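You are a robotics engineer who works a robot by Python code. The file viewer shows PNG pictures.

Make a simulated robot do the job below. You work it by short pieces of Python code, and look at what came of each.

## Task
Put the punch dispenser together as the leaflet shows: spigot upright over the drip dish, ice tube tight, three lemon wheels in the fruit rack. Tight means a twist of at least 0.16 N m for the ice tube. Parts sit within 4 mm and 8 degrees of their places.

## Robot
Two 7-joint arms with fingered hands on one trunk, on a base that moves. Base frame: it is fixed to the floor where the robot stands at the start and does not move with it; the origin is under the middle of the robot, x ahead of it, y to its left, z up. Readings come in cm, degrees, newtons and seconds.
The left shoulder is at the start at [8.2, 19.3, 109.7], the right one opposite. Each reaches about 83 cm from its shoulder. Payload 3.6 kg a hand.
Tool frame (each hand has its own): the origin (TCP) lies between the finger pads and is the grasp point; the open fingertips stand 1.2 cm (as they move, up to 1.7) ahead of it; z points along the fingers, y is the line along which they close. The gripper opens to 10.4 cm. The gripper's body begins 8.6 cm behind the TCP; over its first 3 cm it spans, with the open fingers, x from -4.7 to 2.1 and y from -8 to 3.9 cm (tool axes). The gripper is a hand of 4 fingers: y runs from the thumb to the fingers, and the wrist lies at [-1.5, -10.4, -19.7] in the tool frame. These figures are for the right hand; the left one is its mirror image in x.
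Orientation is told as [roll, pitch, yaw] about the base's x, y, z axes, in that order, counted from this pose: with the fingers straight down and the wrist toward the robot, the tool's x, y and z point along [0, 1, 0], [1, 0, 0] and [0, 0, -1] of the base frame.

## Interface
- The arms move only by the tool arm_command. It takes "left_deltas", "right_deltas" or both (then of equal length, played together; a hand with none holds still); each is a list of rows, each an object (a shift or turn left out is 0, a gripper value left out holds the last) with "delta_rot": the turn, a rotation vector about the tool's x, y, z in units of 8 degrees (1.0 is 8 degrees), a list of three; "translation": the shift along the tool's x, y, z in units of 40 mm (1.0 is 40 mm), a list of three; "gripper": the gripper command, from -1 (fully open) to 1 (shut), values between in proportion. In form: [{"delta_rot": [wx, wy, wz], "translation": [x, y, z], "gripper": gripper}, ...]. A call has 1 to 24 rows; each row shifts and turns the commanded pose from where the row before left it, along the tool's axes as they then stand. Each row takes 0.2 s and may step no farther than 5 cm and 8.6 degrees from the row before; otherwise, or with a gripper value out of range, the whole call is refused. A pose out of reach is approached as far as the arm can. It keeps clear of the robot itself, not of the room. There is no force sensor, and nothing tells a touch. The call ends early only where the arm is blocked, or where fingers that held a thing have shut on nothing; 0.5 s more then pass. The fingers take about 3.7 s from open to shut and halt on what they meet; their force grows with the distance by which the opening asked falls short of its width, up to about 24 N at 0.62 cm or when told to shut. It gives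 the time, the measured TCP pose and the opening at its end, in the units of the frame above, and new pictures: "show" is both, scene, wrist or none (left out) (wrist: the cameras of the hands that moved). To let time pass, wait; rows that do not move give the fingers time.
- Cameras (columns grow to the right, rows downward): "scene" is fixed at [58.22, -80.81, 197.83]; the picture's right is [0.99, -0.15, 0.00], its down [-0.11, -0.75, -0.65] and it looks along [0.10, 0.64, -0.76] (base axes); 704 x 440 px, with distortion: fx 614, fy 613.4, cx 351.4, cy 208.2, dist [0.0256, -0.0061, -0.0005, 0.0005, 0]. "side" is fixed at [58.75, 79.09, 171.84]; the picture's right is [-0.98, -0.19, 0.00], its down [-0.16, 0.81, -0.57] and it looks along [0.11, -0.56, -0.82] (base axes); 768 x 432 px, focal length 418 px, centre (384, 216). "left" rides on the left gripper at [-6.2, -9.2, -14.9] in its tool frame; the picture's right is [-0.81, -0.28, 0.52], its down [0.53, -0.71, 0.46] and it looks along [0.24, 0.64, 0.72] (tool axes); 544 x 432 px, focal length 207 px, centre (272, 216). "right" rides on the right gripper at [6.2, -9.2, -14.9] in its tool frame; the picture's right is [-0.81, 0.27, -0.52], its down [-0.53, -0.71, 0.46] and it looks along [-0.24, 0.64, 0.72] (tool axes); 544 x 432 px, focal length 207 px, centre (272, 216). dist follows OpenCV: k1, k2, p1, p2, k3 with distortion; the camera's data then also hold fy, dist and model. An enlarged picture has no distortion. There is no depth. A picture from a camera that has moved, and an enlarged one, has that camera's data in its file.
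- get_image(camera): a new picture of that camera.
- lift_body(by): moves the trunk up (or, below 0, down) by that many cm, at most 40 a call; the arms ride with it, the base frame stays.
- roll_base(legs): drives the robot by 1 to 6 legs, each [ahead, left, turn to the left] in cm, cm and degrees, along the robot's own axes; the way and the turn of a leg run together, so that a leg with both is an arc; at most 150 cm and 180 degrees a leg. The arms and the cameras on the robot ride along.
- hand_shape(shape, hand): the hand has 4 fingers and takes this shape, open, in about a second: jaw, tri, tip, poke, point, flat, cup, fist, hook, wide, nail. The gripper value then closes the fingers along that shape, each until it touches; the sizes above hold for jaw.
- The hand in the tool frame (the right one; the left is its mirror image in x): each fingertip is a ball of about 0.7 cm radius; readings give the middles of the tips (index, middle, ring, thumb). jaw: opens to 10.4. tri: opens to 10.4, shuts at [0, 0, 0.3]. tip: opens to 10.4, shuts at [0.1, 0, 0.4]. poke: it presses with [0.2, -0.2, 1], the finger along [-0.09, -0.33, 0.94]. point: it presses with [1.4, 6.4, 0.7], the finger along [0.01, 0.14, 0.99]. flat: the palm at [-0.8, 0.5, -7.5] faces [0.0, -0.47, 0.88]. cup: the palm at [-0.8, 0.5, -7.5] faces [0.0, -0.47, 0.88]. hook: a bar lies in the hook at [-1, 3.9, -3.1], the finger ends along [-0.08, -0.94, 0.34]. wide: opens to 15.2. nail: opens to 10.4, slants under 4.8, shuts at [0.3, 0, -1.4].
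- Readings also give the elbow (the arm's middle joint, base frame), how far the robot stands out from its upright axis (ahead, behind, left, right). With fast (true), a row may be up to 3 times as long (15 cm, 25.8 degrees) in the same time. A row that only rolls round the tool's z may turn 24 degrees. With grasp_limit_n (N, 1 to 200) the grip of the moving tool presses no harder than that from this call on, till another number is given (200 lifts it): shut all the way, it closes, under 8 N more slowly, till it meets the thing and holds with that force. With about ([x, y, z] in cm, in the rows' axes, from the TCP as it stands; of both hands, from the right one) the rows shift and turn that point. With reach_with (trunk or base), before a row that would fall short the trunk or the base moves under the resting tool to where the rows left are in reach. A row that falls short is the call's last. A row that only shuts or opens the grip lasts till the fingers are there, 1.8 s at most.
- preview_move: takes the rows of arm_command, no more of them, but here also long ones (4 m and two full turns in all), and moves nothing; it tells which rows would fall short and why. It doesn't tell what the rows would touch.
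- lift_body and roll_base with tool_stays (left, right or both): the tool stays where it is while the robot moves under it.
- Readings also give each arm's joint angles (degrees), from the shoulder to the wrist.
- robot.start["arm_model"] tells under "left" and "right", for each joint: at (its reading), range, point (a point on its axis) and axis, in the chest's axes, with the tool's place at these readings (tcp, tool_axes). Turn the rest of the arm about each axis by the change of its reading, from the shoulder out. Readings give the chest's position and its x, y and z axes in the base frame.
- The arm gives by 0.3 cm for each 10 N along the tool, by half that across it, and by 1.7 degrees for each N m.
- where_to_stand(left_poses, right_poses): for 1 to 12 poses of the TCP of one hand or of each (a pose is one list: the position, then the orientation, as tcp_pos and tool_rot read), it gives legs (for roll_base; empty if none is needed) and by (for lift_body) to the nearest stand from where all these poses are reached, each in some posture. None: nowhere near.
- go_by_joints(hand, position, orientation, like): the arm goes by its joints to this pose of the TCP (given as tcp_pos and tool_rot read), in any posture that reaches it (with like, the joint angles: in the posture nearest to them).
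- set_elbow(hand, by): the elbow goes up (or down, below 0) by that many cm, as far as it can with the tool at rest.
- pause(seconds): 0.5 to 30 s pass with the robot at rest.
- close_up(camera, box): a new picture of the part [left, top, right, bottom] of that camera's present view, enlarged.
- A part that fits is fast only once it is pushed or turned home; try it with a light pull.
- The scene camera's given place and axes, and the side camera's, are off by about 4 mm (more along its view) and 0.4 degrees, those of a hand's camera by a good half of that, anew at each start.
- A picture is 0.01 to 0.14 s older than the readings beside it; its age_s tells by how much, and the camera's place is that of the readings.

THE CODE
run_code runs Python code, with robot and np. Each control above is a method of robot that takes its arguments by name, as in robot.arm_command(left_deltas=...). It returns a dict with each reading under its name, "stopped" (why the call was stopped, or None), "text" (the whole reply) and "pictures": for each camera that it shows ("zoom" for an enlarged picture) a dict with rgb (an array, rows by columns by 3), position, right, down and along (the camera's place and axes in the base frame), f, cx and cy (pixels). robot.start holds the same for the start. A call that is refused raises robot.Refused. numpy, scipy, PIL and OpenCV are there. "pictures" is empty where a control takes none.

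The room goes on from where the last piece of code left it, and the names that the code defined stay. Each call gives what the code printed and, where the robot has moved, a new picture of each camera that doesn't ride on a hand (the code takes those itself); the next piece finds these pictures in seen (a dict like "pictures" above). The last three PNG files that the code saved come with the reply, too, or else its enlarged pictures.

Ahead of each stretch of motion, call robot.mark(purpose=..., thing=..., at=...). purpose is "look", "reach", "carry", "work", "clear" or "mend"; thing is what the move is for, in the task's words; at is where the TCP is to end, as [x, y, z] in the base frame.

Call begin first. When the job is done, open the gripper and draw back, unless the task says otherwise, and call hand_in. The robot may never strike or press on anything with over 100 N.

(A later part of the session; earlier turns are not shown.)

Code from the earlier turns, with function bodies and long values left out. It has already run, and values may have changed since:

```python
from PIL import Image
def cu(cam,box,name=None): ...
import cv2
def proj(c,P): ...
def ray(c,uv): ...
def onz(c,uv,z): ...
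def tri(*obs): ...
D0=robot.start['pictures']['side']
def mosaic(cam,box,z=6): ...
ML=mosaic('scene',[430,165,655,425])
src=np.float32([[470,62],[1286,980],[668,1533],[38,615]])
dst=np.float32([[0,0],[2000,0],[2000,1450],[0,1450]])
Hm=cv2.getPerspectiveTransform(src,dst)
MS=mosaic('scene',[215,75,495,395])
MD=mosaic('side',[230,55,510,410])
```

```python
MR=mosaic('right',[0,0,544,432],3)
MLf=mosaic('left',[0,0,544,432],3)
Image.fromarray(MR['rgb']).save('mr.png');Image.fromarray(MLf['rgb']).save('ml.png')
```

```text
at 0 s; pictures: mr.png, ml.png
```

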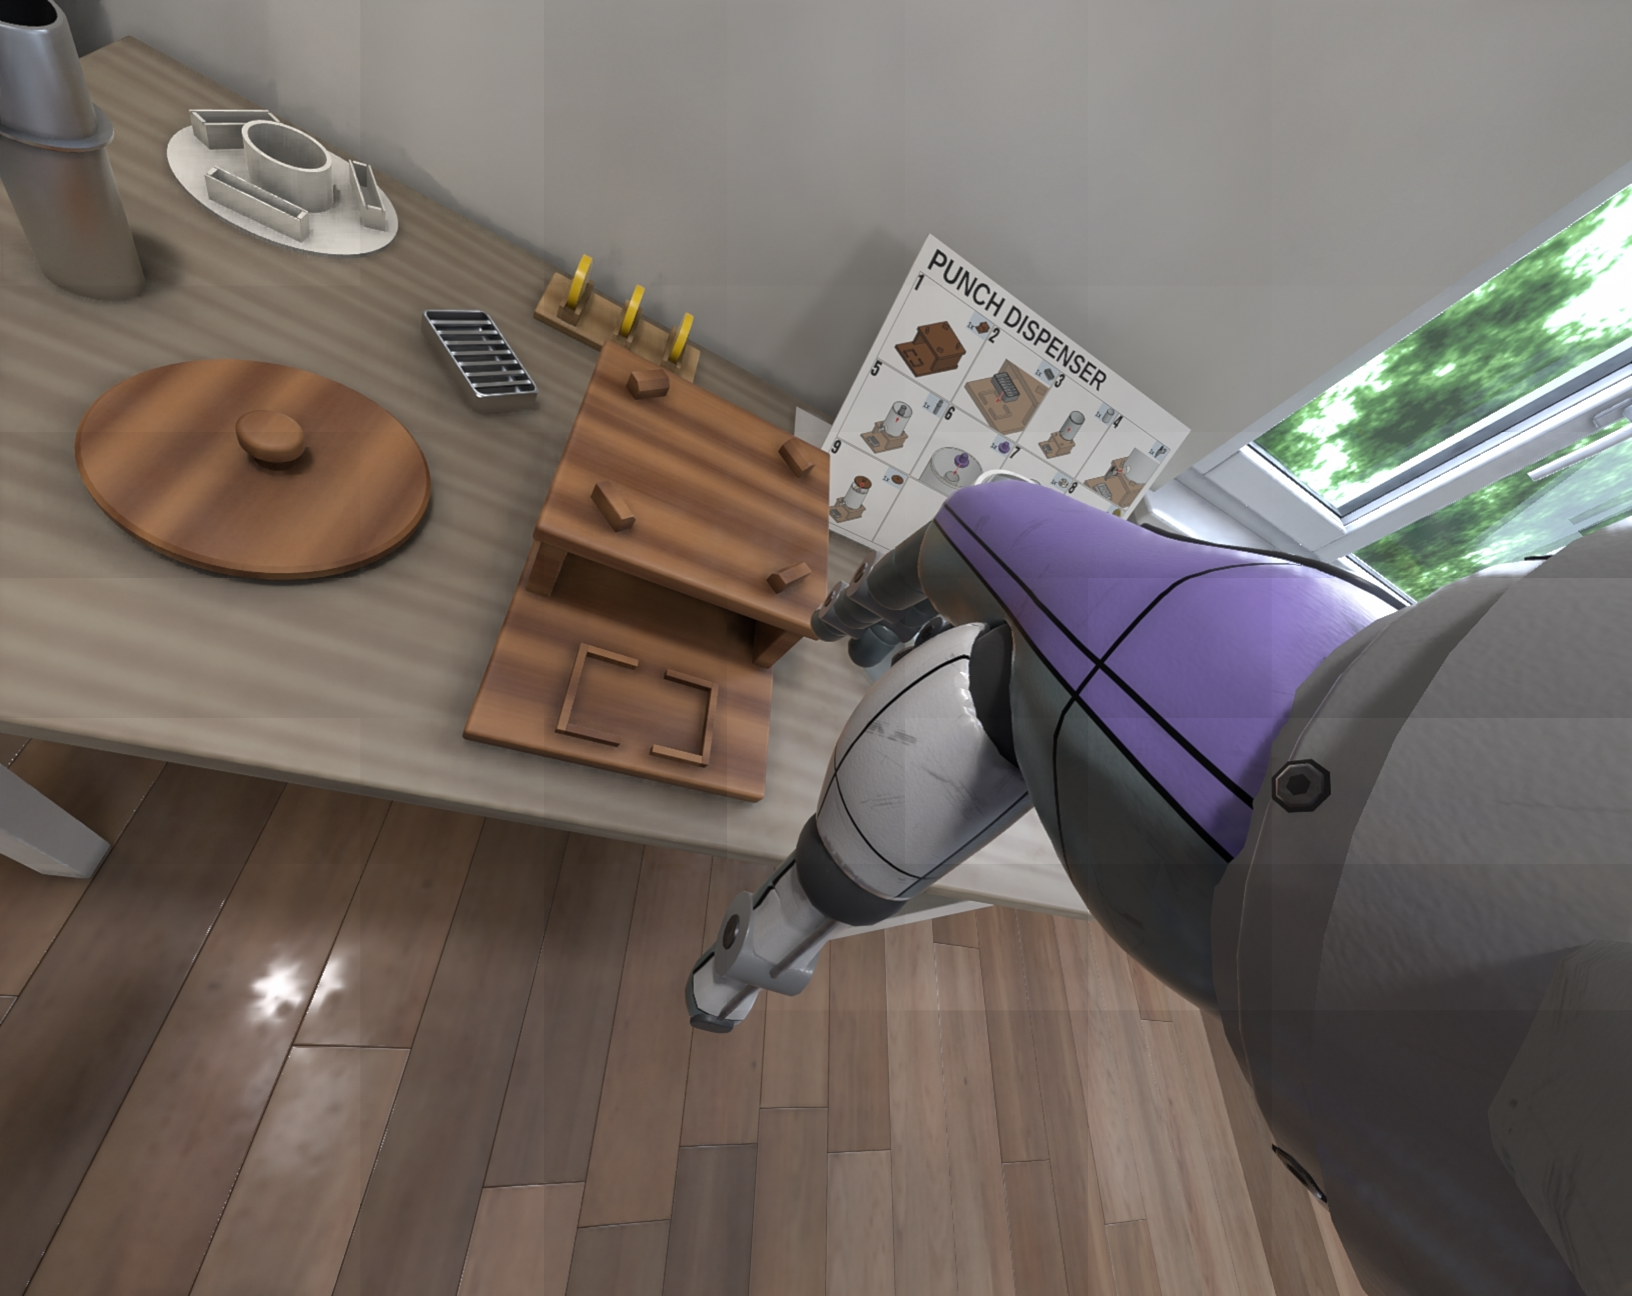

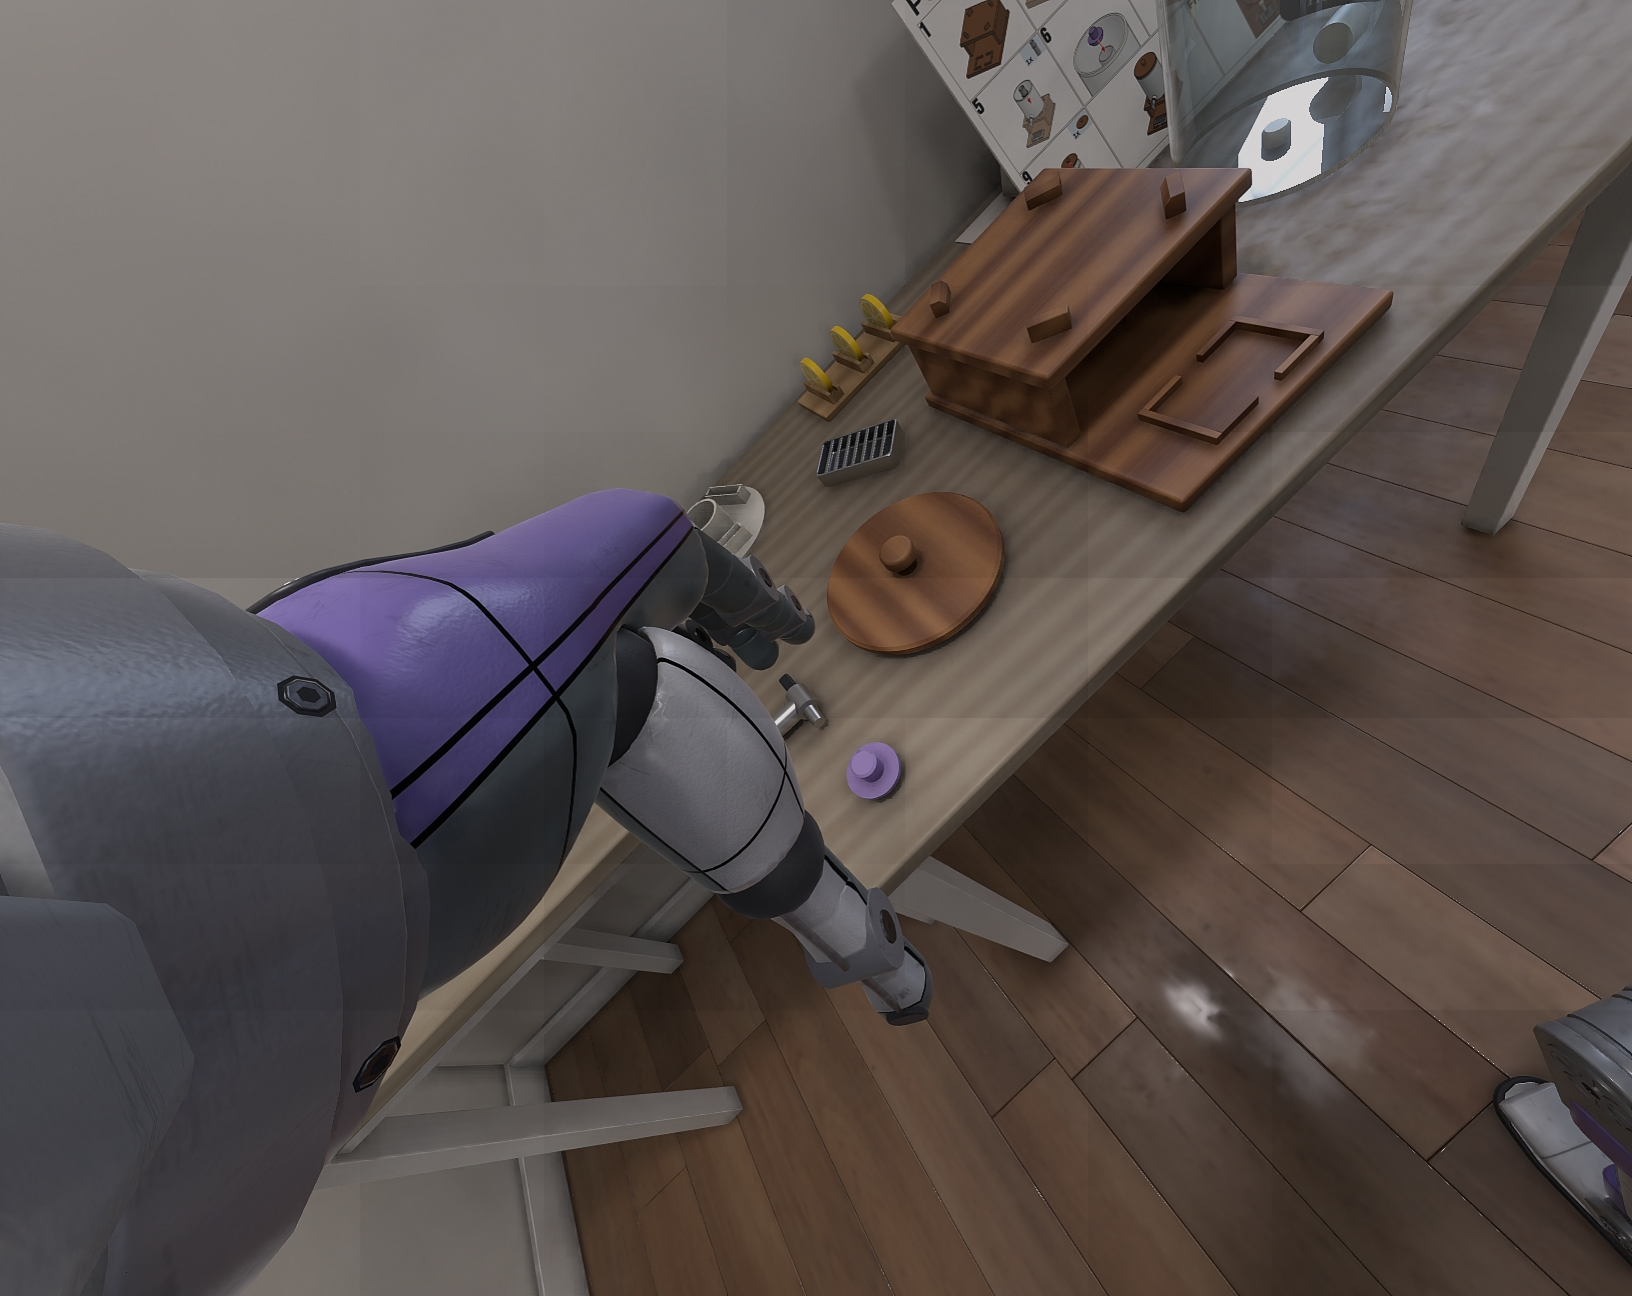

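```python
from PIL import ImageDraw
from scipy.spatial.transform import Rotation as Rot
from scipy.optimize import least_squares
def crop(c,uv,h=20,s=5,lab=''):
    M=np.array([[s,0,h*s-s*uv[0]],[0,s,h*s-s*uv[1]]],float)
    im=cv2.warpAffine(c['rgb'],M,(2*h*s,2*h*s),flags=cv2.INTER_CUBIC)
    im=Image.fromarray(im);d=ImageDraw.Draw(im);m=h*s
    for a in(-1,1):
        d.line([m+a*6,m,m+a*25,m],fill=(0,255,0));d.line([m,m+a*6,m,m+a*25],fill=(0,255,0))
    d.text((2,2),lab+' %.0f,%.0f'%tuple(uv),fill=(0,255,255))
    return np.array(im)
def sheet(ims,n,name):
    while len(ims)%n: ims.append(np.zeros_like(ims[0]))
    Image.fromarray(np.vstack([np.hstack(ims[i:i+n]) for i in range(0,len(ims),n)])).save(name)
IM={'S':MS,'D':MD,'R':MR,'L':MLf,'S2':ML}
pts={
'fNL':{'S':(412,1085),'D':(1276,951),'R':(556,729),'L':(1219,439)},
'fFL':{'S':(575,1022),'D':(1124,963),'R':(581,644),'L':(1138,413)},
'fNR':{'S':(519,1296),'D':(1235,766),'R':(709,764),'L':(1324,333)},
'fFR':{'S':(686,1232),'D':(1090,777),'R':(718,684),'L':(1236,319)},
'leafTL':{'S2':(470,62),'D':(135,371),'R':(930,234)},
'leafTR':{'S2':(1286,980),'R':(1191,430)},
'leafBR':{'S2':(668,1533),'D':(555,209)},
'cap':{'S':(156,478),'D':(1413,1756),'L':(865,763)},
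'hub':{'S':(1012,255),'D':(272,1752),'R':(287,146)},
'tube':{'S':(621,116),'D':(758,1697)},
'brdNL':{'S':(1202,578),'D':(327,1303),'R':(535,312),'L':(827,416)},
'base':{'D':(188,775),'R':(796,407),'L':(956,241)},
'slotA':{'S':(954,197),'D':(272,1968),'R':(190,110)},
'slotB':{'S':(869,280),'D':(446,1830),'R':(206,175)},
}
ims=[]
for k,o in pts.items():
    print(k,*tri(*[(IM[c],uv) for c,uv in o.items()]))
    for c,uv in o.items(): ims.append(crop(IM[c],uv,lab=k+c))
sheet(ims,8,'c.png')
```

```text
fNL [55.21  9.93 76.23] [0.09, 0.22, 0.26, 0.15]
fFL [62.12 12.04 76.37] [0.08, 0.16, 0.21, 0.1]
fNR [58.56 -0.93 76.19] [0.08, 0.08, 0.07, 0.07]
fFR [65.41  1.15 76.12] [0.11, 0.14, 0.18, 0.17]
leafTL [106.33   6.67 100.35] [0.25, 0.17, 0.33]
leafTR [118.49 -33.73 100.53] [0.22, 0.22]
leafBR [104.08 -38.08  73.95] [0.0, 0.0]
cap [46.11 46.4  76.7 ] [0.08, 0.07, 0.07]
hub [88.23 55.   78.  ] [0.33, 0.15, 0.42]
tube [69.33 53.17 89.99] [0.03, 0.03]
brdNL [93.65 34.87 74.82] [0.26, 0.26, 0.36, 0.39]
base [110.     7.97  74.37] [0.11, 0.22, 0.3]
slotA [86.48 61.87 76.25] [0.42, 0.25, 0.4]
slotB [81.37 56.06 76.34] [0.28, 0.11, 0.33]
at 0 s; pictures: c.png
```

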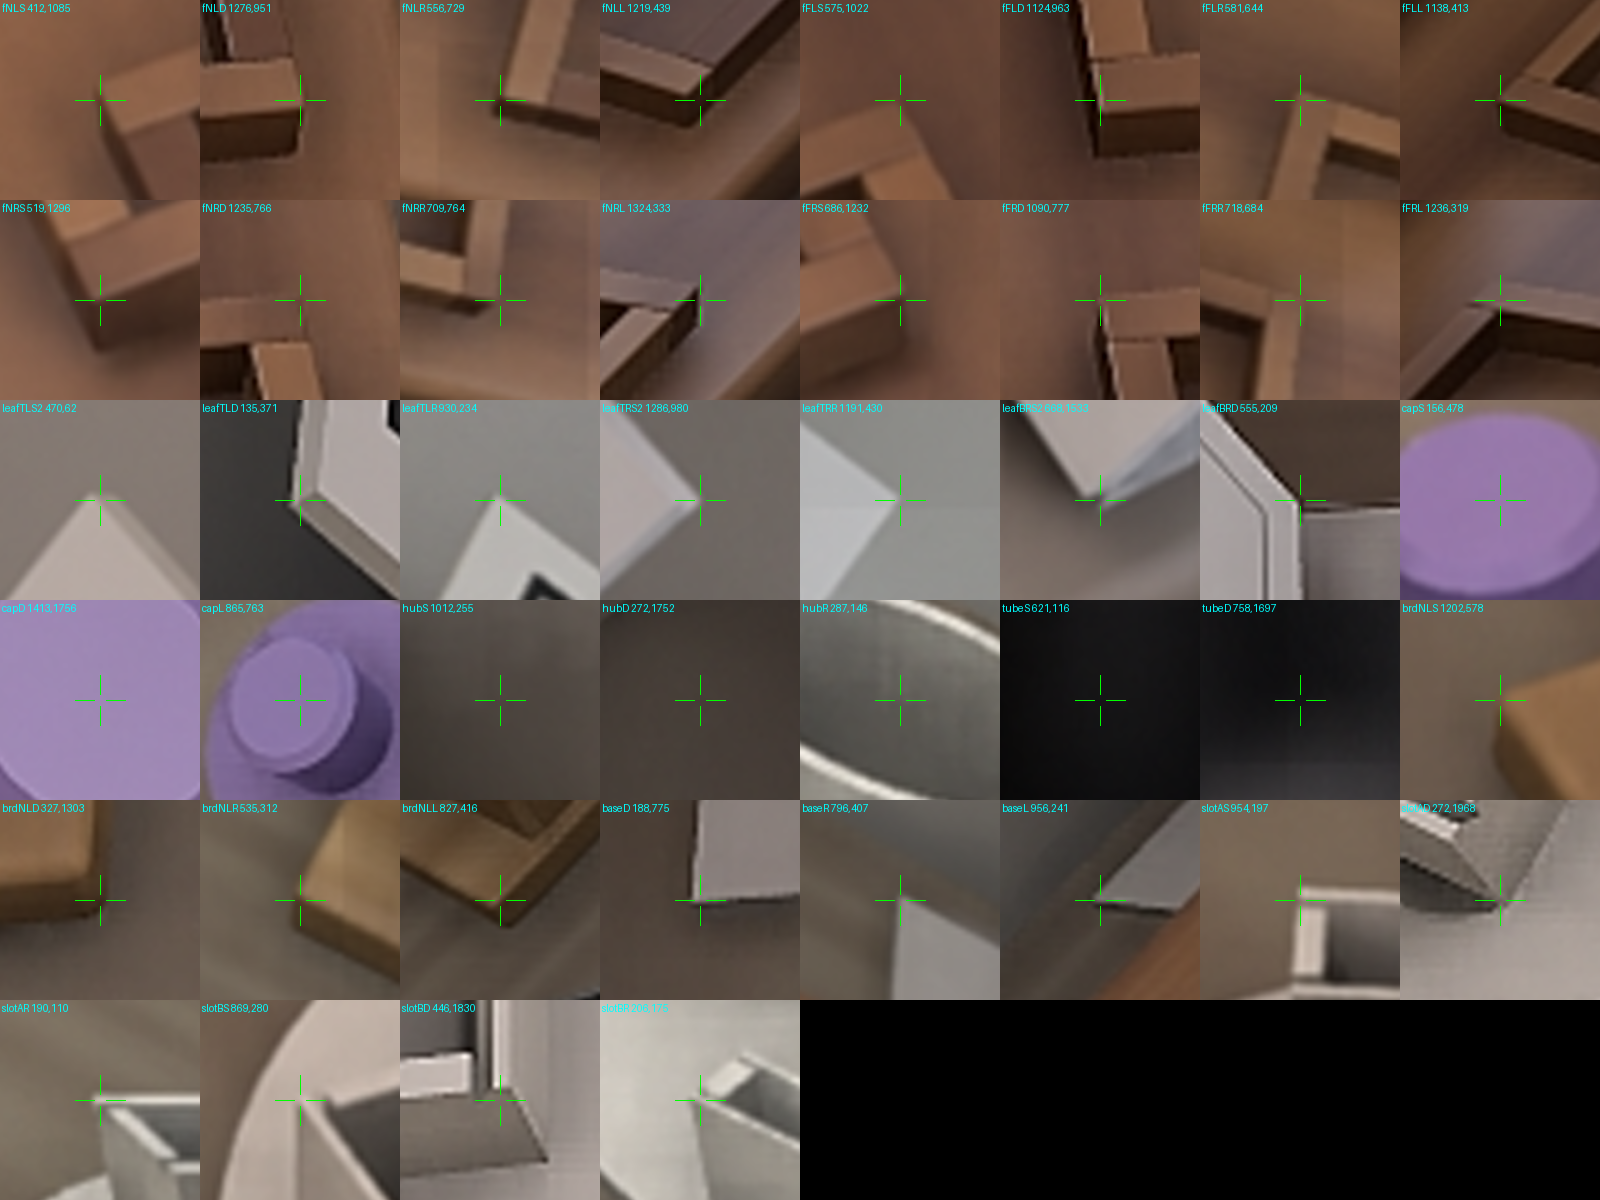

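```python
pts={
'fNL':{'S':(412,1083.5),'D':(1276,952),'R':(556.5,728),'L':(1219,438)},
'fFL':{'S':(575,1022.5),'D':(1124.5,965),'R':(581,642.5),'L':(1138,412)},
'fNR':{'S':(518.5,1296.5),'D':(1234,765),'R':(708.5,764),'L':(1323.5,330)},
'fFR':{'S':(686.5,1230.5),'D':(1090.5,777),'R':(718,684),'L':(1235.5,316.5)},
'leafTL':{'S2':(468,61),'D':(138.5,369),'R':(929.5,233)},
'leafTR':{'S2':(1283,980),'R':(1191,430)},
'leafBR':{'S2':(665,1533),'D':(555,210)},
'cap':{'S':(155.5,479),'D':(1413,1756),'L':(863.5,763)},
'hub':{'S':(1012,255),'D':(272,1752),'R':(288,145)},
'tube':{'S':(621,116),'D':(758,1696)},
'brdNL':{'S':(1202,578),'D':(326,1299),'R':(535.5,311.5),'L':(827,416)},
'base':{'D':(187,775),'R':(796,406.5),'L':(955,241)},
'slotA':{'S':(953.5,194.5),'D':(271,1970),'R':(188.5,109)},
'slotB':{'S':(868,280),'D':(448,1828),'R':(204.5,174.5)},
}
def adj(c,p):
    # p: dpos(3, camera axes), drot(3, camera axes, deg)
    c=dict(c);A=np.stack([c['right'],c['down'],c['along']],1)
    u,_,vt=np.linalg.svd(A);A=u@vt
    c['position']=c['position']+A@p[:3]
    A=A@Rot.from_rotvec(np.radians(p[3:])).as_matrix()
    c['right'],c['down'],c['along']=A.T
    return c
camof={'S':'scene','S2':'scene','D':'side','R':'right','L':'left'}
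cams=['scene','side','right','left']
known={}
def BA(extra=None,verbose=True):
    global CAL,PT
    keys=list(pts)
    X0=np.concatenate([np.zeros(24)]+[tri(*[(IM[c],uv) for c,uv in pts[k].items()])[0] for k in keys])
    def res(X):
        C={n:X[6*i:6*i+6] for i,n in enumerate(cams)}
        P={k:X[24+3*i:27+3*i] for i,k in enumerate(keys)}
        A={n:adj(IM[n],C[camof[n]]) for n in IM}
        r=[]
        for k in keys:
            for c,uv in pts[k].items(): r+=list((proj(A[c],P[k])-uv)/1.0)
        for n in cams:
            s=np.array([.25,.25,.45,.25,.25,.25])*(1 if n in('scene','side') else .55)
            r+=list(C[n]/s)
        z=np.array([P[k][2] for k in('fNL','fFL','fNR','fFR')]);r+=list((z-z.mean())/.02)
        r.append((P['leafTL'][2]-P['leafTR'][2])/.03)
        if extra: r+=list(extra(C,P))
        return np.array(r)
    s=least_squares(res,X0,loss='soft_l1',f_scale=2)
    X=s.x
    CAL={n:X[6*i:6*i+6] for i,n in enumerate(cams)};PT={k:X[24+3*i:27+3*i] for i,k in enumerate(keys)}
    if verbose:
        for n in cams: print(n,CAL[n])
        for k in keys: print(k,PT[k],[(c,np.round(proj(adj(IM[c],CAL[camof[c]]),PT[k])-uv,1).tolist()) for c,uv in pts[k].items()])
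BA()
```

```text
scene [-0.01  0.01  0.25  0.06 -0.   -0.07]
side [ 0.12 -0.08 -0.37  0.04  0.02  0.11]
right [ 0.04  0.03  0.42 -0.1   0.09  0.  ]
left [-0.07  0.03 -0.09 -0.04  0.04 -0.1 ]
fNL [55.19  9.89 76.51] [('S', [0.0, 0.2]), ('D', [0.9, -0.1]), ('R', [0.5, -0.2]), ('L', [-1.5, -0.2])]
fFL [62.08 11.99 76.52] [('S', [0.1, 0.6]), ('D', [-0.1, 0.2]), ('R', [-0.0, -0.5]), ('L', [0.3, 0.9])]
fNR [58.5  -0.95 76.51] [('S', [0.3, -0.2]), ('D', [-0.1, 0.0]), ('R', [-0.7, -0.3]), ('L', [0.9, -0.1])]
fFR [65.33  1.13 76.51] [('S', [-0.3, 0.0]), ('D', [0.1, 0.1]), ('R', [-0.1, -0.2]), ('L', [-0.4, -1.2])]
leafTL [106.07   6.49 100.51] [('S2', [-0.0, -0.2]), ('D', [-0.1, 0.2]), ('R', [0.6, 0.6])]
leafTR [118.22 -33.66 100.51] [('S2', [0.0, -0.1]), ('R', [0.2, 0.2])]
leafBR [103.81 -37.97  74.44] [('S2', [-0.3, 0.1]), ('D', [-0.5, -0.2])]
cap [46.04 46.46 76.81] [('S', [-0.0, -0.0]), ('D', [-0.1, -0.0]), ('L', [-0.0, 0.1])]
hub [88.3  54.8  78.03] [('S', [0.6, -0.7]), ('D', [0.8, 0.4]), ('R', [0.9, 0.1])]
tube [69.27 53.14 90.17] [('S', [0.5, -0.1]), ('D', [0.4, 0.1])]
brdNL [93.64 34.75 74.84] [('S', [-0.2, -0.0]), ('D', [-0.4, -0.7]), ('R', [-0.3, 0.1]), ('L', [-0.0, 1.9])]
base [110.1    7.81  74.38] [('D', [0.0, 0.4]), ('R', [0.4, -0.2]), ('L', [0.3, -0.5])]
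slotA [86.5  61.9  76.13] [('S', [-2.9, 0.5]), ('D', [-5.1, -1.2]), ('R', [-3.3, 1.3])]
slotB [81.35 55.85 76.37] [('S', [1.2, -0.1]), ('D', [1.2, 0.5]), ('R', [0.6, -0.5])]
at 0 s; pictures: none, as the robot has not moved
```

```python
del pts['slotA'];BA(verbose=False)
def cal(c,n): return adj(c,CAL[n])
S=cal(MS,'scene');D=cal(MD,'side');R_=cal(MR,'right');L_=cal(MLf,'left')
def T(s,d,l=''):
    P,e=tri((S,s),(D,d));print(l,P,e);return P
T((570,783),(1097,963),'topNL');T((1040,618),(592,1006),'topFL');T((806,1193),(1033,583),'topNR');T((1305,996),(579,617),'topFR')
T((338,1013),(1324,1056),'baseNL');T((545,1433),(1241,693),'baseNR')
T((1040,89),(0,2180),'tabFL?')
def circ(c,uvs,z):
    P=onz(c,np.array(uvs,float),z)[:,:2]
    A=np.c_[2*P,np.ones(len(P))];s=np.linalg.lstsq(A,(P**2).sum(1),rcond=None)[0]
    return s[:2],np.sqrt(s[2]+s[0]**2+s[1]**2)
def circ2(obs,z0,l=''):
    c0,r0=circ(*obs[0],z0)
    def res(x): return np.concatenate([np.linalg.norm(onz(c,np.array(u,float),x[2])[:,:2]-x[:2],axis=1)-x[3] for c,u in obs])
    s=least_squares(res,[*c0,z0,r0]);print(l,s.x,np.abs(s.fun).max().round(2));return s.x
circ2([(S,[(1053,1305),(1300,1098),(1602,1350),(1355,1562)]),(D,[(583,210),(778,84),(957,200),(765,325)])],95,'jar rim outer')
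circ2([(S,[(1067,1305),(1300,1109),(1588,1350),(1355,1549)]),(D,[(594,210),(778,90),(947,200),(765,318)])],95,'jar rim inner')
circ2([(S,[(1028,1600),(1290,1837),(1150,1793),(1060,1700)]),(D,[(622,500),(953,500),(900,582),(680,589)])],74,'jar bottom')
T((1275,1583),(787,473),'stud top')
circ2([(S,[(338,635),(545,488),(737,628),(535,780)]),(D,[(808,1435),(1025,1236),(1244,1437),(1035,1641)])],76,'lid')
T((534,585),(1027,1395),'knob top')
circ2([(S,[(853,314),(1166,316),(1020,418)]),(D,[(88,1810),(325,1587),(495,1765),(265,1991)])],76,'rack disc')
circ2([(S,[(953,254),(1010,217),(1071,256),(1014,294)]),(D,[(195,1760),(283,1675),(351,1740),(262,1829)])],78,'hub outer')
circ2([(S,[(959,254),(1010,221),(1065,256),(1014,289)]),(D,[(204,1760),(283,1684),(342,1740),(262,1820)])],78,'hub inner')
circ2([(S,[(568,116),(621,82),(674,116),(621,150)]),(D,[(686,1699),(761,1626),(831,1695),(756,1768)])],90,'tube outer')
circ2([(S,[(560,207),(692,207),(626,247)]),(D,[(678,1755),(855,1745),(765,1838)])],85,'tube flange')
circ2([(S,[(107,508),(213,505),(160,544)]),(D,[(1342,1768),(1400,1707),(1470,1775),(1410,1835)])],75,'cap disc')
def ortho(c,x0,x1,y0,y1,z,s=40):
    # image: up = +x, left = +y
    xs=np.arange(x1,x0,-1/s);ys=np.arange(y1,y0,-1/s)
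    X,Y=np.meshgrid(xs,ys,indexing='ij')
    uv=proj(c,np.stack([X,Y,np.full_like(X,z)],-1)).astype(np.float32)
    im=Image.fromarray(cv2.remap(c['rgb'],uv[...,0],uv[...,1],cv2.INTER_CUBIC));d=ImageDraw.Draw(im)
    for x in range(int(np.ceil(x0)),int(x1)+1):
        d.text((0,(x1-x)*s),str(x),fill=(0,255,255))
        for y in range(int(np.ceil(y0)),int(y1)+1):
            u,v=(y1-y)*s,(x1-x)*s;d.ellipse([u-1,v-1,u+1,v+1],fill=(0,255,0))
    for y in range(int(np.ceil(y0)),int(y1)+1): d.text(((y1-y)*s,0),str(y),fill=(0,255,255))
    return np.array(im)
def bigcrop(c,box,s=3):
    l,t,r,b=box
    im=Image.fromarray(c['rgb'][t:b,l:r]).resize(((r-l)*s,(b-t)*s),Image.BICUBIC);d=ImageDraw.Draw(im)
    for x in range((l//20+1)*20,r,20):
        d.text(((x-l+.5)*s,0),str(x),fill=(0,255,255))
        for y in range((t//20+1)*20,b,20):
            u,v=(x-l+.5)*s,(y-t+.5)*s;d.ellipse([u-1,v-1,u+1,v+1],fill=(0,255,0))
    for y in range((t//20+1)*20,b,20): d.text((0,(y-t+.5)*s),str(y),fill=(0,255,255))
    return np.array(im)
sheet([bigcrop(S,[260,280,500,520]),bigcrop(D,[1000,1775,1240,2015]),bigcrop(S,[1310,1640,1550,1880]),bigcrop(L_,[700,620,940,860])],2,'c.png')
```

```text
topNL [62.92 17.89 84.78] [0.02, 0.02]
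topFL [83.47 24.1  84.82] [0.03, 0.03]
topNR [69.34 -3.42 84.73] [0.1, 0.1]
topFR [89.87  2.82 84.77] [0.0, 0.0]
baseNL [52.4  14.66 75.65] [0.0, 0.0]
baseNR [58.81 -6.58 75.53] [0.09, 0.09]
tabFL? [93.03 70.32 75.7 ] [0.31, 0.31]
jar rim outer [ 84.8  -17.27  93.96   9.03] 0.05
jar rim inner [ 84.79 -17.27  93.96   8.55] 0.08
jar bottom [ 84.84 -17.24  74.4    9.02] 0.15
stud top [ 84.8  -17.18  76.01] [0.05, 0.05]
lid [62.78 35.39 75.59  9.09] 0.06
knob top [62.81 35.28 78.57] [0.01, 0.01]
rack disc [88.26 54.75 74.46  7.79] 0.02
hub outer [88.25 54.75 78.06  2.89] 0.03
hub inner [88.25 54.76 78.07  2.56] 0.05
tube outer [69.23 53.14 90.21  2.42] 0.04
tube flange [69.25 53.19 84.97  3.09] 0.04
cap disc [46.   46.42 75.04  2.47] 0.02
at 0 s; pictures: c.png
```

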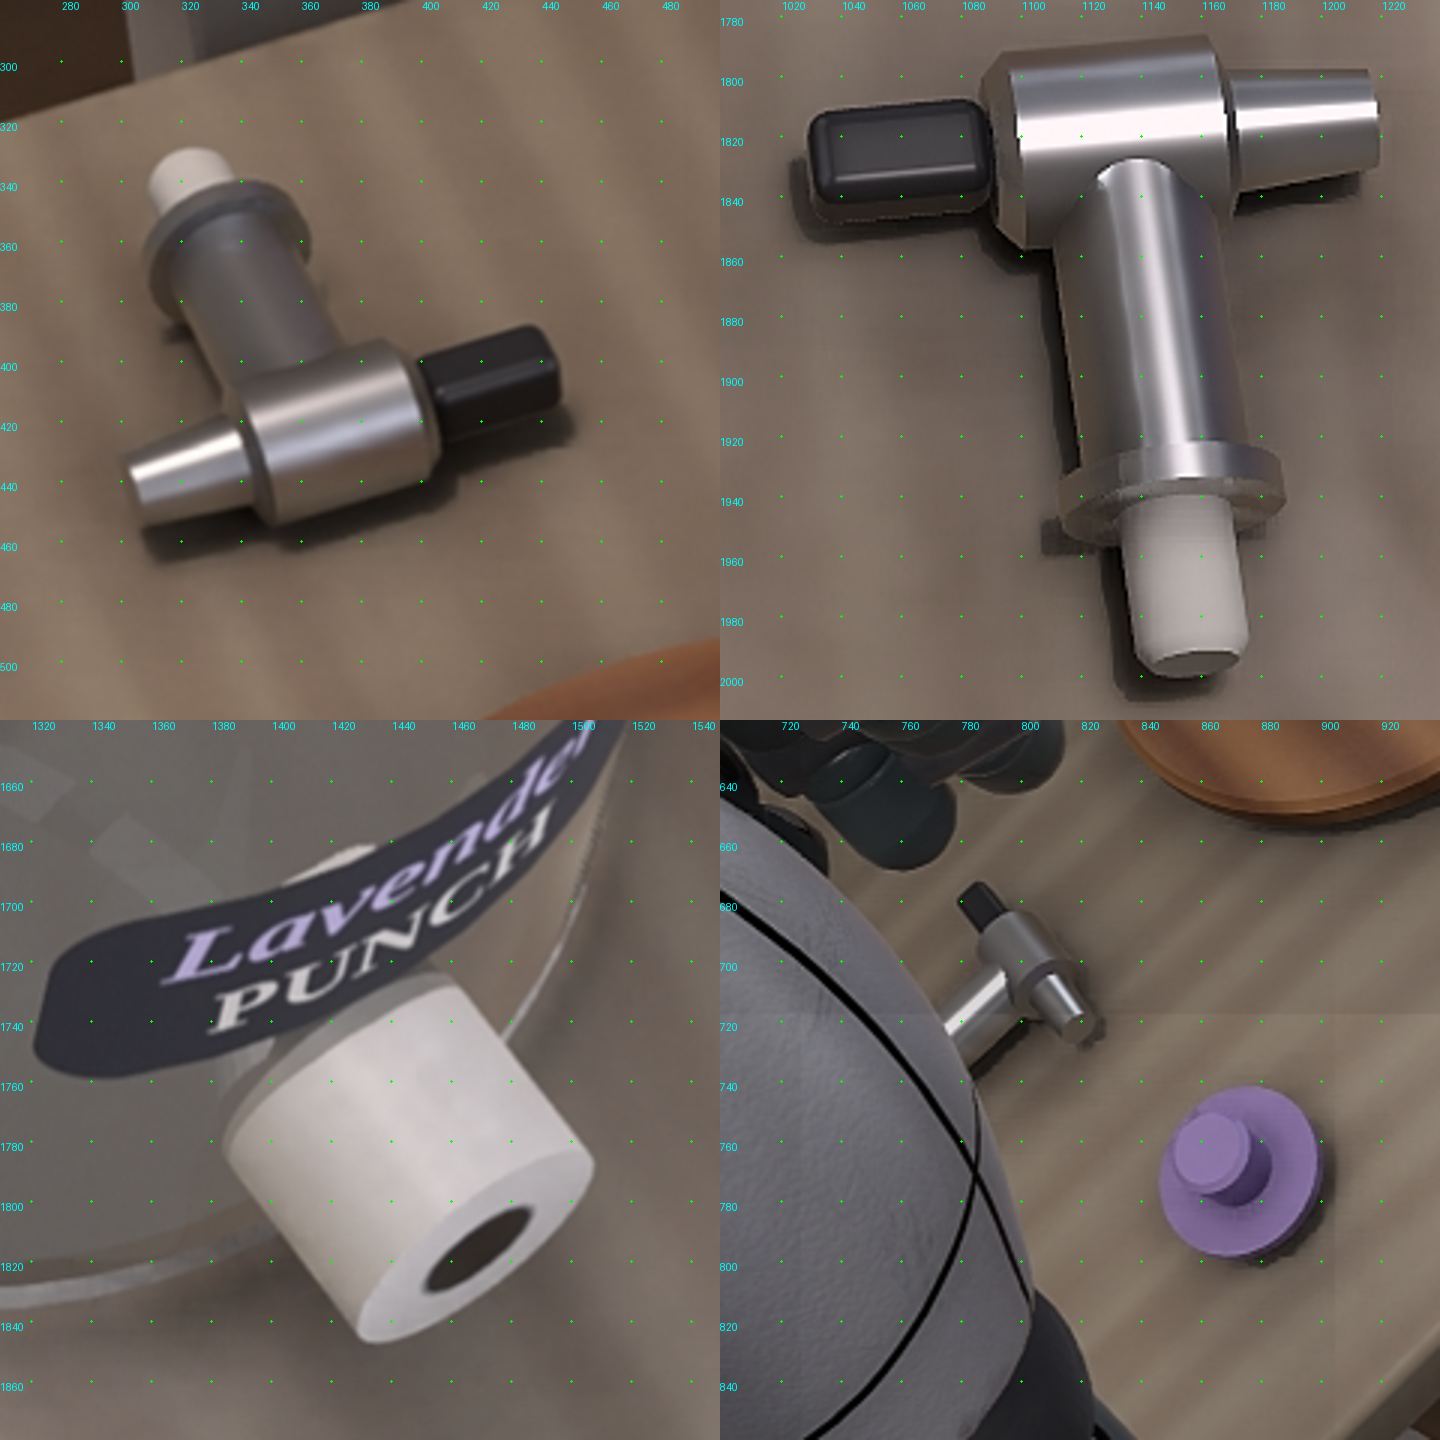

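```python
TH=np.radians(16.8);U=np.array([np.cos(TH),np.sin(TH),0]);V=np.array([-np.sin(TH),np.cos(TH),0]);Z=np.array([0,0,1.])
RT=np.stack([U,V,Z],1)
def tb(P): return np.asarray(P)@RT
def wb(u,v,z): return RT@np.array([u,v,z],float)
P,e=tri((L_,(1333,43)),(D,(754,347)));print('boss in',P,e,np.degrees(np.arctan2(P[1]+17.27,P[0]-84.8)),np.hypot(P[1]+17.27,P[0]-84.8))
for z in(77,77.3,77.6,77.9):
    P=onz(S,(1469,1816),z);print(P,np.degrees(np.arctan2(P[1]+17.27,P[0]-84.8)),np.hypot(P[1]+17.27,P[0]-84.8))
for uv in[(1180,172),(1420,1140),(1656,2075),(5,2100)]: print('edge',tb(onz(D,uv,74.2)))
for uv in[(533,294),(532,336)]: print('foot',onz(D0,uv,2))
print('table leg',tb(onz(S,(265,1320),0)),tb(onz(L_,(1490,528),0)))
sheet([ortho(D,76,104,16,42,76.1,32),ortho(S,76,104,16,42,76.1,32)],2,'c.png')
a=cu('scene',[0,150,330,440]);b=cu('side',[480,120,768,400]);KA,KB=a,b
Image.fromarray(np.hstack([a['rgb'][:430],b['rgb'][:430]])).save('d.png')
```

```text
boss in [ 88.45 -25.46  77.11] [0.02, 0.02] -65.99678789478276 8.9622198705561
[ 89.26 -27.57  77.  ] -66.5847477858469 11.222882463706604
[ 89.18 -27.7   77.3 ] -67.20946071810266 11.314046284789123
[ 89.11 -27.83  77.6 ] -67.82411506025709 11.406533549063907
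[ 89.03 -27.96  77.9 ] -68.42881371475966 11.500312326579765
edge [ 50.33 -66.3   74.2 ]
edge [50.56  2.91 74.2 ]
edge [50.55 42.72 74.2 ]
edge [110.27  37.39  74.2 ]
foot [ 9.13 -8.39  2.  ]
foot [ 9.72 10.77  2.  ]
table leg [55.32 35.57  0.  ] [ 54.59 -60.5    0.  ]
at 0 s; pictures: c.png, d.png
```

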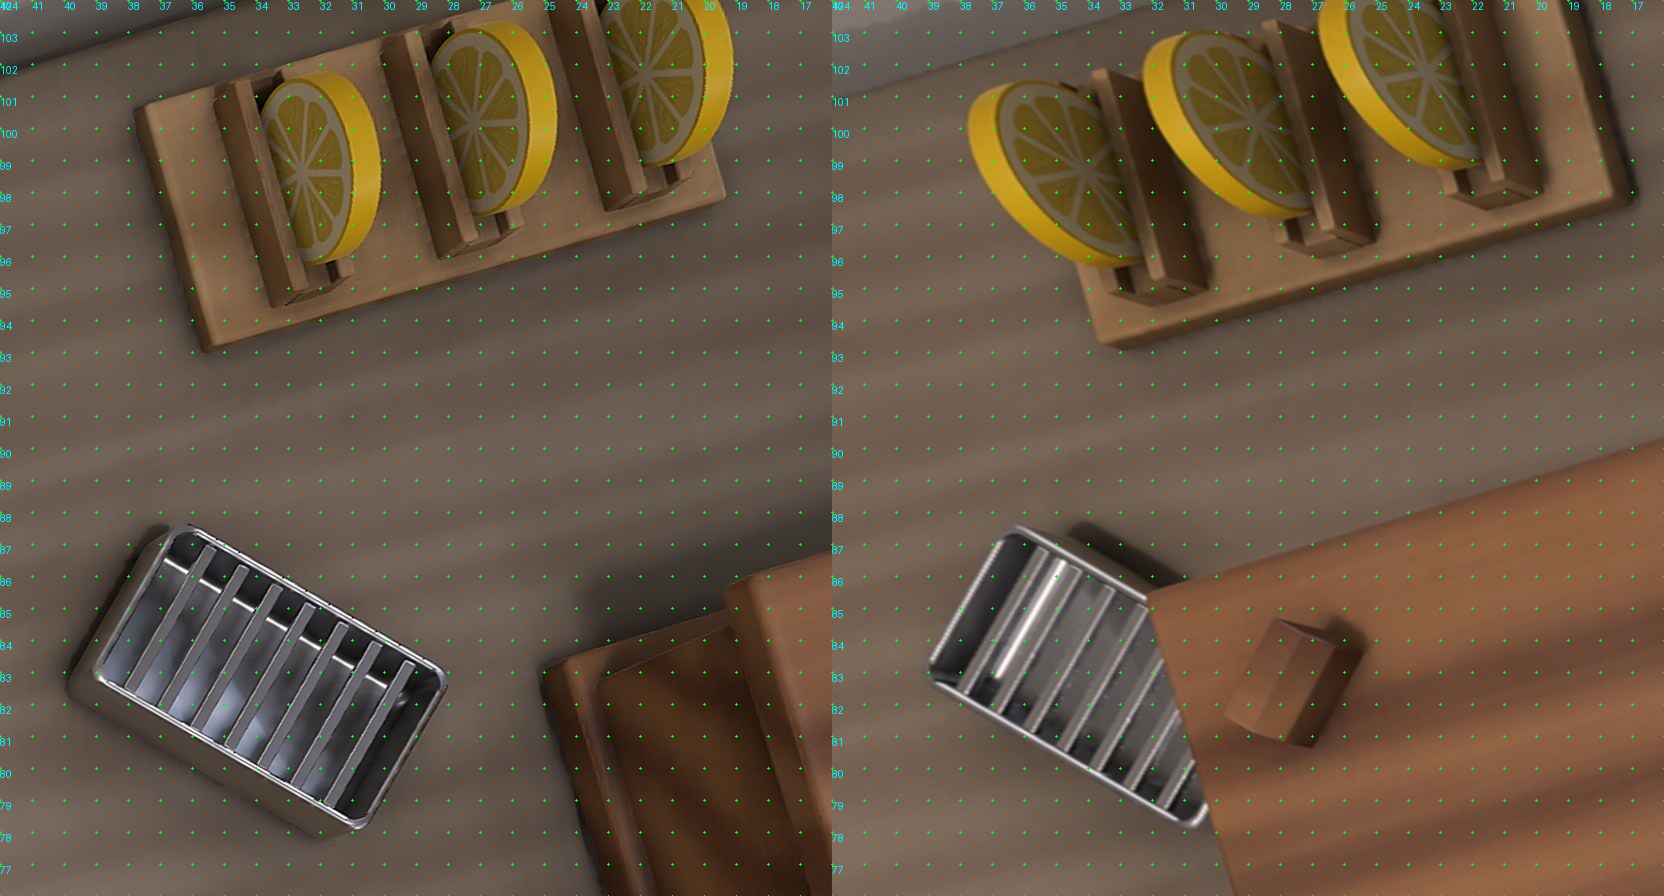

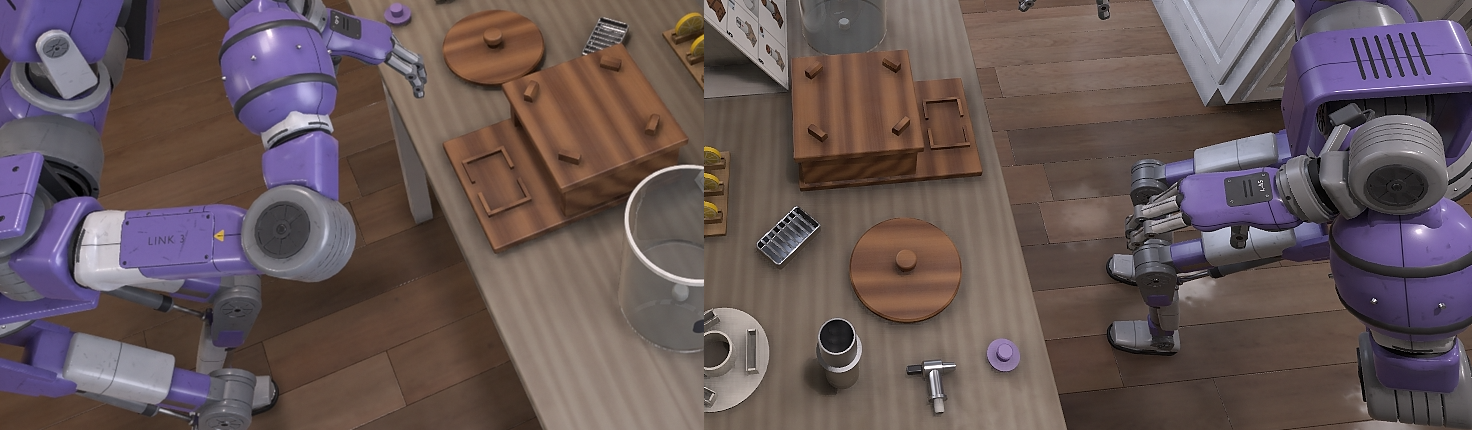

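```python
AM=robot.start['arm_model']
R0=np.array([[0,1,0],[1,0,0],[0,0,-1.]]).T
def rpy2R(r): return Rot.from_euler('xyz',r,degrees=True).as_matrix()@R0
def R2rpy(R): return Rot.from_matrix(R@R0.T).as_euler('xyz',degrees=True)
def rod(a,t):
    K=np.array([[0,-a[2],a[1]],[a[2],0,-a[0]],[-a[1],a[0],0]]);return np.eye(3)+np.sin(t)*K+(1-np.cos(t))*K@K
def rv(a,deg):
    a=np.asarray(a,float);return rod(a/np.linalg.norm(a),np.radians(deg))
KM={}
for h in AM:
    m=AM[h];ax=np.array(m['axis']);ax/=np.linalg.norm(ax,axis=1)[:,None]
    u_,_,vt=np.linalg.svd(np.array(m['tool_axes']).T)
    KM[h]=dict(at=np.array(m['at']),rg=np.array(m['range']),pt=np.array(m['point']),ax=ax,tcp=np.array(m['tcp']),R=u_@vt)
def fk(h,q):
    m=KM[h];R=np.eye(3);t=np.zeros(3);P=[];A=[]
    for i in range(7):
        P.append(R@m['pt'][i]+t);A.append(R@m['ax'][i])
        Ri=rod(m['ax'][i],np.radians(q[i]-m['at'][i]))
        t=t+R@(m['pt'][i]-Ri@m['pt'][i]);R=R@Ri
    return R@m['tcp']+t,R@m['R'],np.array(P),np.array(A)
def ik(h,p,R,q0,chest,it=60,center=True):
    cp,cR=chest;p=cR.T@(p-cp);R=cR.T@R;m=KM[h];q=np.array(q0,float);lo,hi=m['rg'].T
    for k in range(it):
        t,Rt,P,A=fk(h,q)
        e=np.r_[p-t,20*Rot.from_matrix(R@Rt.T).as_rotvec()]
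        J=np.vstack([np.cross(A,t-P).T,20*A.T])
        Ji=J.T@np.linalg.inv(J@J.T+1.0*np.eye(6))
        dq=np.degrees(Ji@e)
        if center and k<it-8:
            g=8*(np.exp(-(q-lo)/15)-np.exp(-(hi-q)/15))
            n=np.linalg.svd(J)[2][-1];dq+=n*(n@g)*2
        elif np.linalg.norm(e)<.01: break
        dq*=min(1,15/max(1e-9,np.abs(dq).max()));q=np.clip(q+dq,lo,hi)
    return q,np.linalg.norm(e),min((q-lo).min(),(hi-q).min())
def chest_of(r): return np.array(r['chest position']),np.array(r['chest axes']).T
st=robot.start
for h in('left','right'):
    print(ik(h,np.array(st[h+'_tcp_pos']),rpy2R(st[h+'_tool_rot']),st[h+'_joint angles'],chest_of(st),center=False))
def Ry(yaw): return rpy2R([0,0,yaw+16.8])
def pose(p,R): return [*map(float,p),*map(float,R2rpy(R))]
JC=np.array([84.8,-17.27,0]);SC=np.array([76.4,10.35,0])
def rimpose(c,yaw,z):
    R=Ry(yaw);return c-8.8*R[:,1]+Z*z,R
lp=[pose([83,33.6,76],Ry(-46)),pose([60.3,5.5,77.5],Ry(0)),pose(*rimpose(JC,-30,92)),pose(*rimpose(SC,-127,105)),pose([57,52,75.8],Ry(0)),pose(SC+Z*121,Ry(-30)),pose([88.25,54.75,77.5],Ry(0)),pose([46,46.4,76],Ry(0))]
rp=[pose(*rimpose(JC,150,92)),pose(*rimpose(SC,53,105))]
for a,b in[(lp,rp),(lp[:4],rp),(lp[:1],None),(lp[6:7],None),(lp[2:3],rp[:1])]:
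    r=robot.where_to_stand(left_poses=a,right_poses=b) if b else robot.where_to_stand(left_poses=a)
    print(r['text'])
def onplane(c,uv,p,n):
    d=ray(c,uv);t=((p-c['position'])@n)/(d@n);return c['position']+np.asarray(t)[...,None]*d
p=np.array(st['right_tcp_pos']);R=rpy2R(st['right_tool_rot'])
for l,c,uv,x in[('ringPIP',S,(211,753),-4.2),('ringDIP',S,(240,803),-3.8),('midPIP',S,(240,712),-2),('midPIP',D,(1496,313),-.1),('midDIP',D,(1477,369),-.2),('idxPIP',D,(1543,364),2.0),('idxDIP',D,(1507,406),1.6)]:
    print(l,(onplane(c,uv,p+R[:,0]*x,R[:,0])-p)@R)
```

```text
(array([  12.89,   68.62,   77.09,  135.73,   95.07, -110.9 ,   26.59]), np.float64(0.0008452473761592853), np.float64(4.099436787030612))
(array([ 128.29,   15.34,  -65.56,  115.7 ,   66.73, -115.  ,   88.45]), np.float64(0.007590066925052997), np.float64(0.0))
legs: None
by: None
legs: [[37.5, 0.0, 0.0], [0.0, 0.0, 15.0]]
by: 10.0
legs: [[22.5, 7.5, 0.0]]
by: 0.0
legs: [[30.0, 15.0, 0.0]]
by: 0.0
legs: [[45.0, -15.0, 0.0], [0.0, 0.0, 15.0]]
by: 0.0
ringPIP [-4.2   5.44 -4.97]
ringDIP [-3.8   6.02 -1.98]
midPIP [-2.    6.39 -4.35]
midPIP [-0.1   6.25 -4.21]
midDIP [-0.2   6.44 -1.36]
idxPIP [ 2.    4.33 -3.89]
idxDIP [ 1.6   5.19 -1.32]
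at 0 s; pictures: scene, side
```

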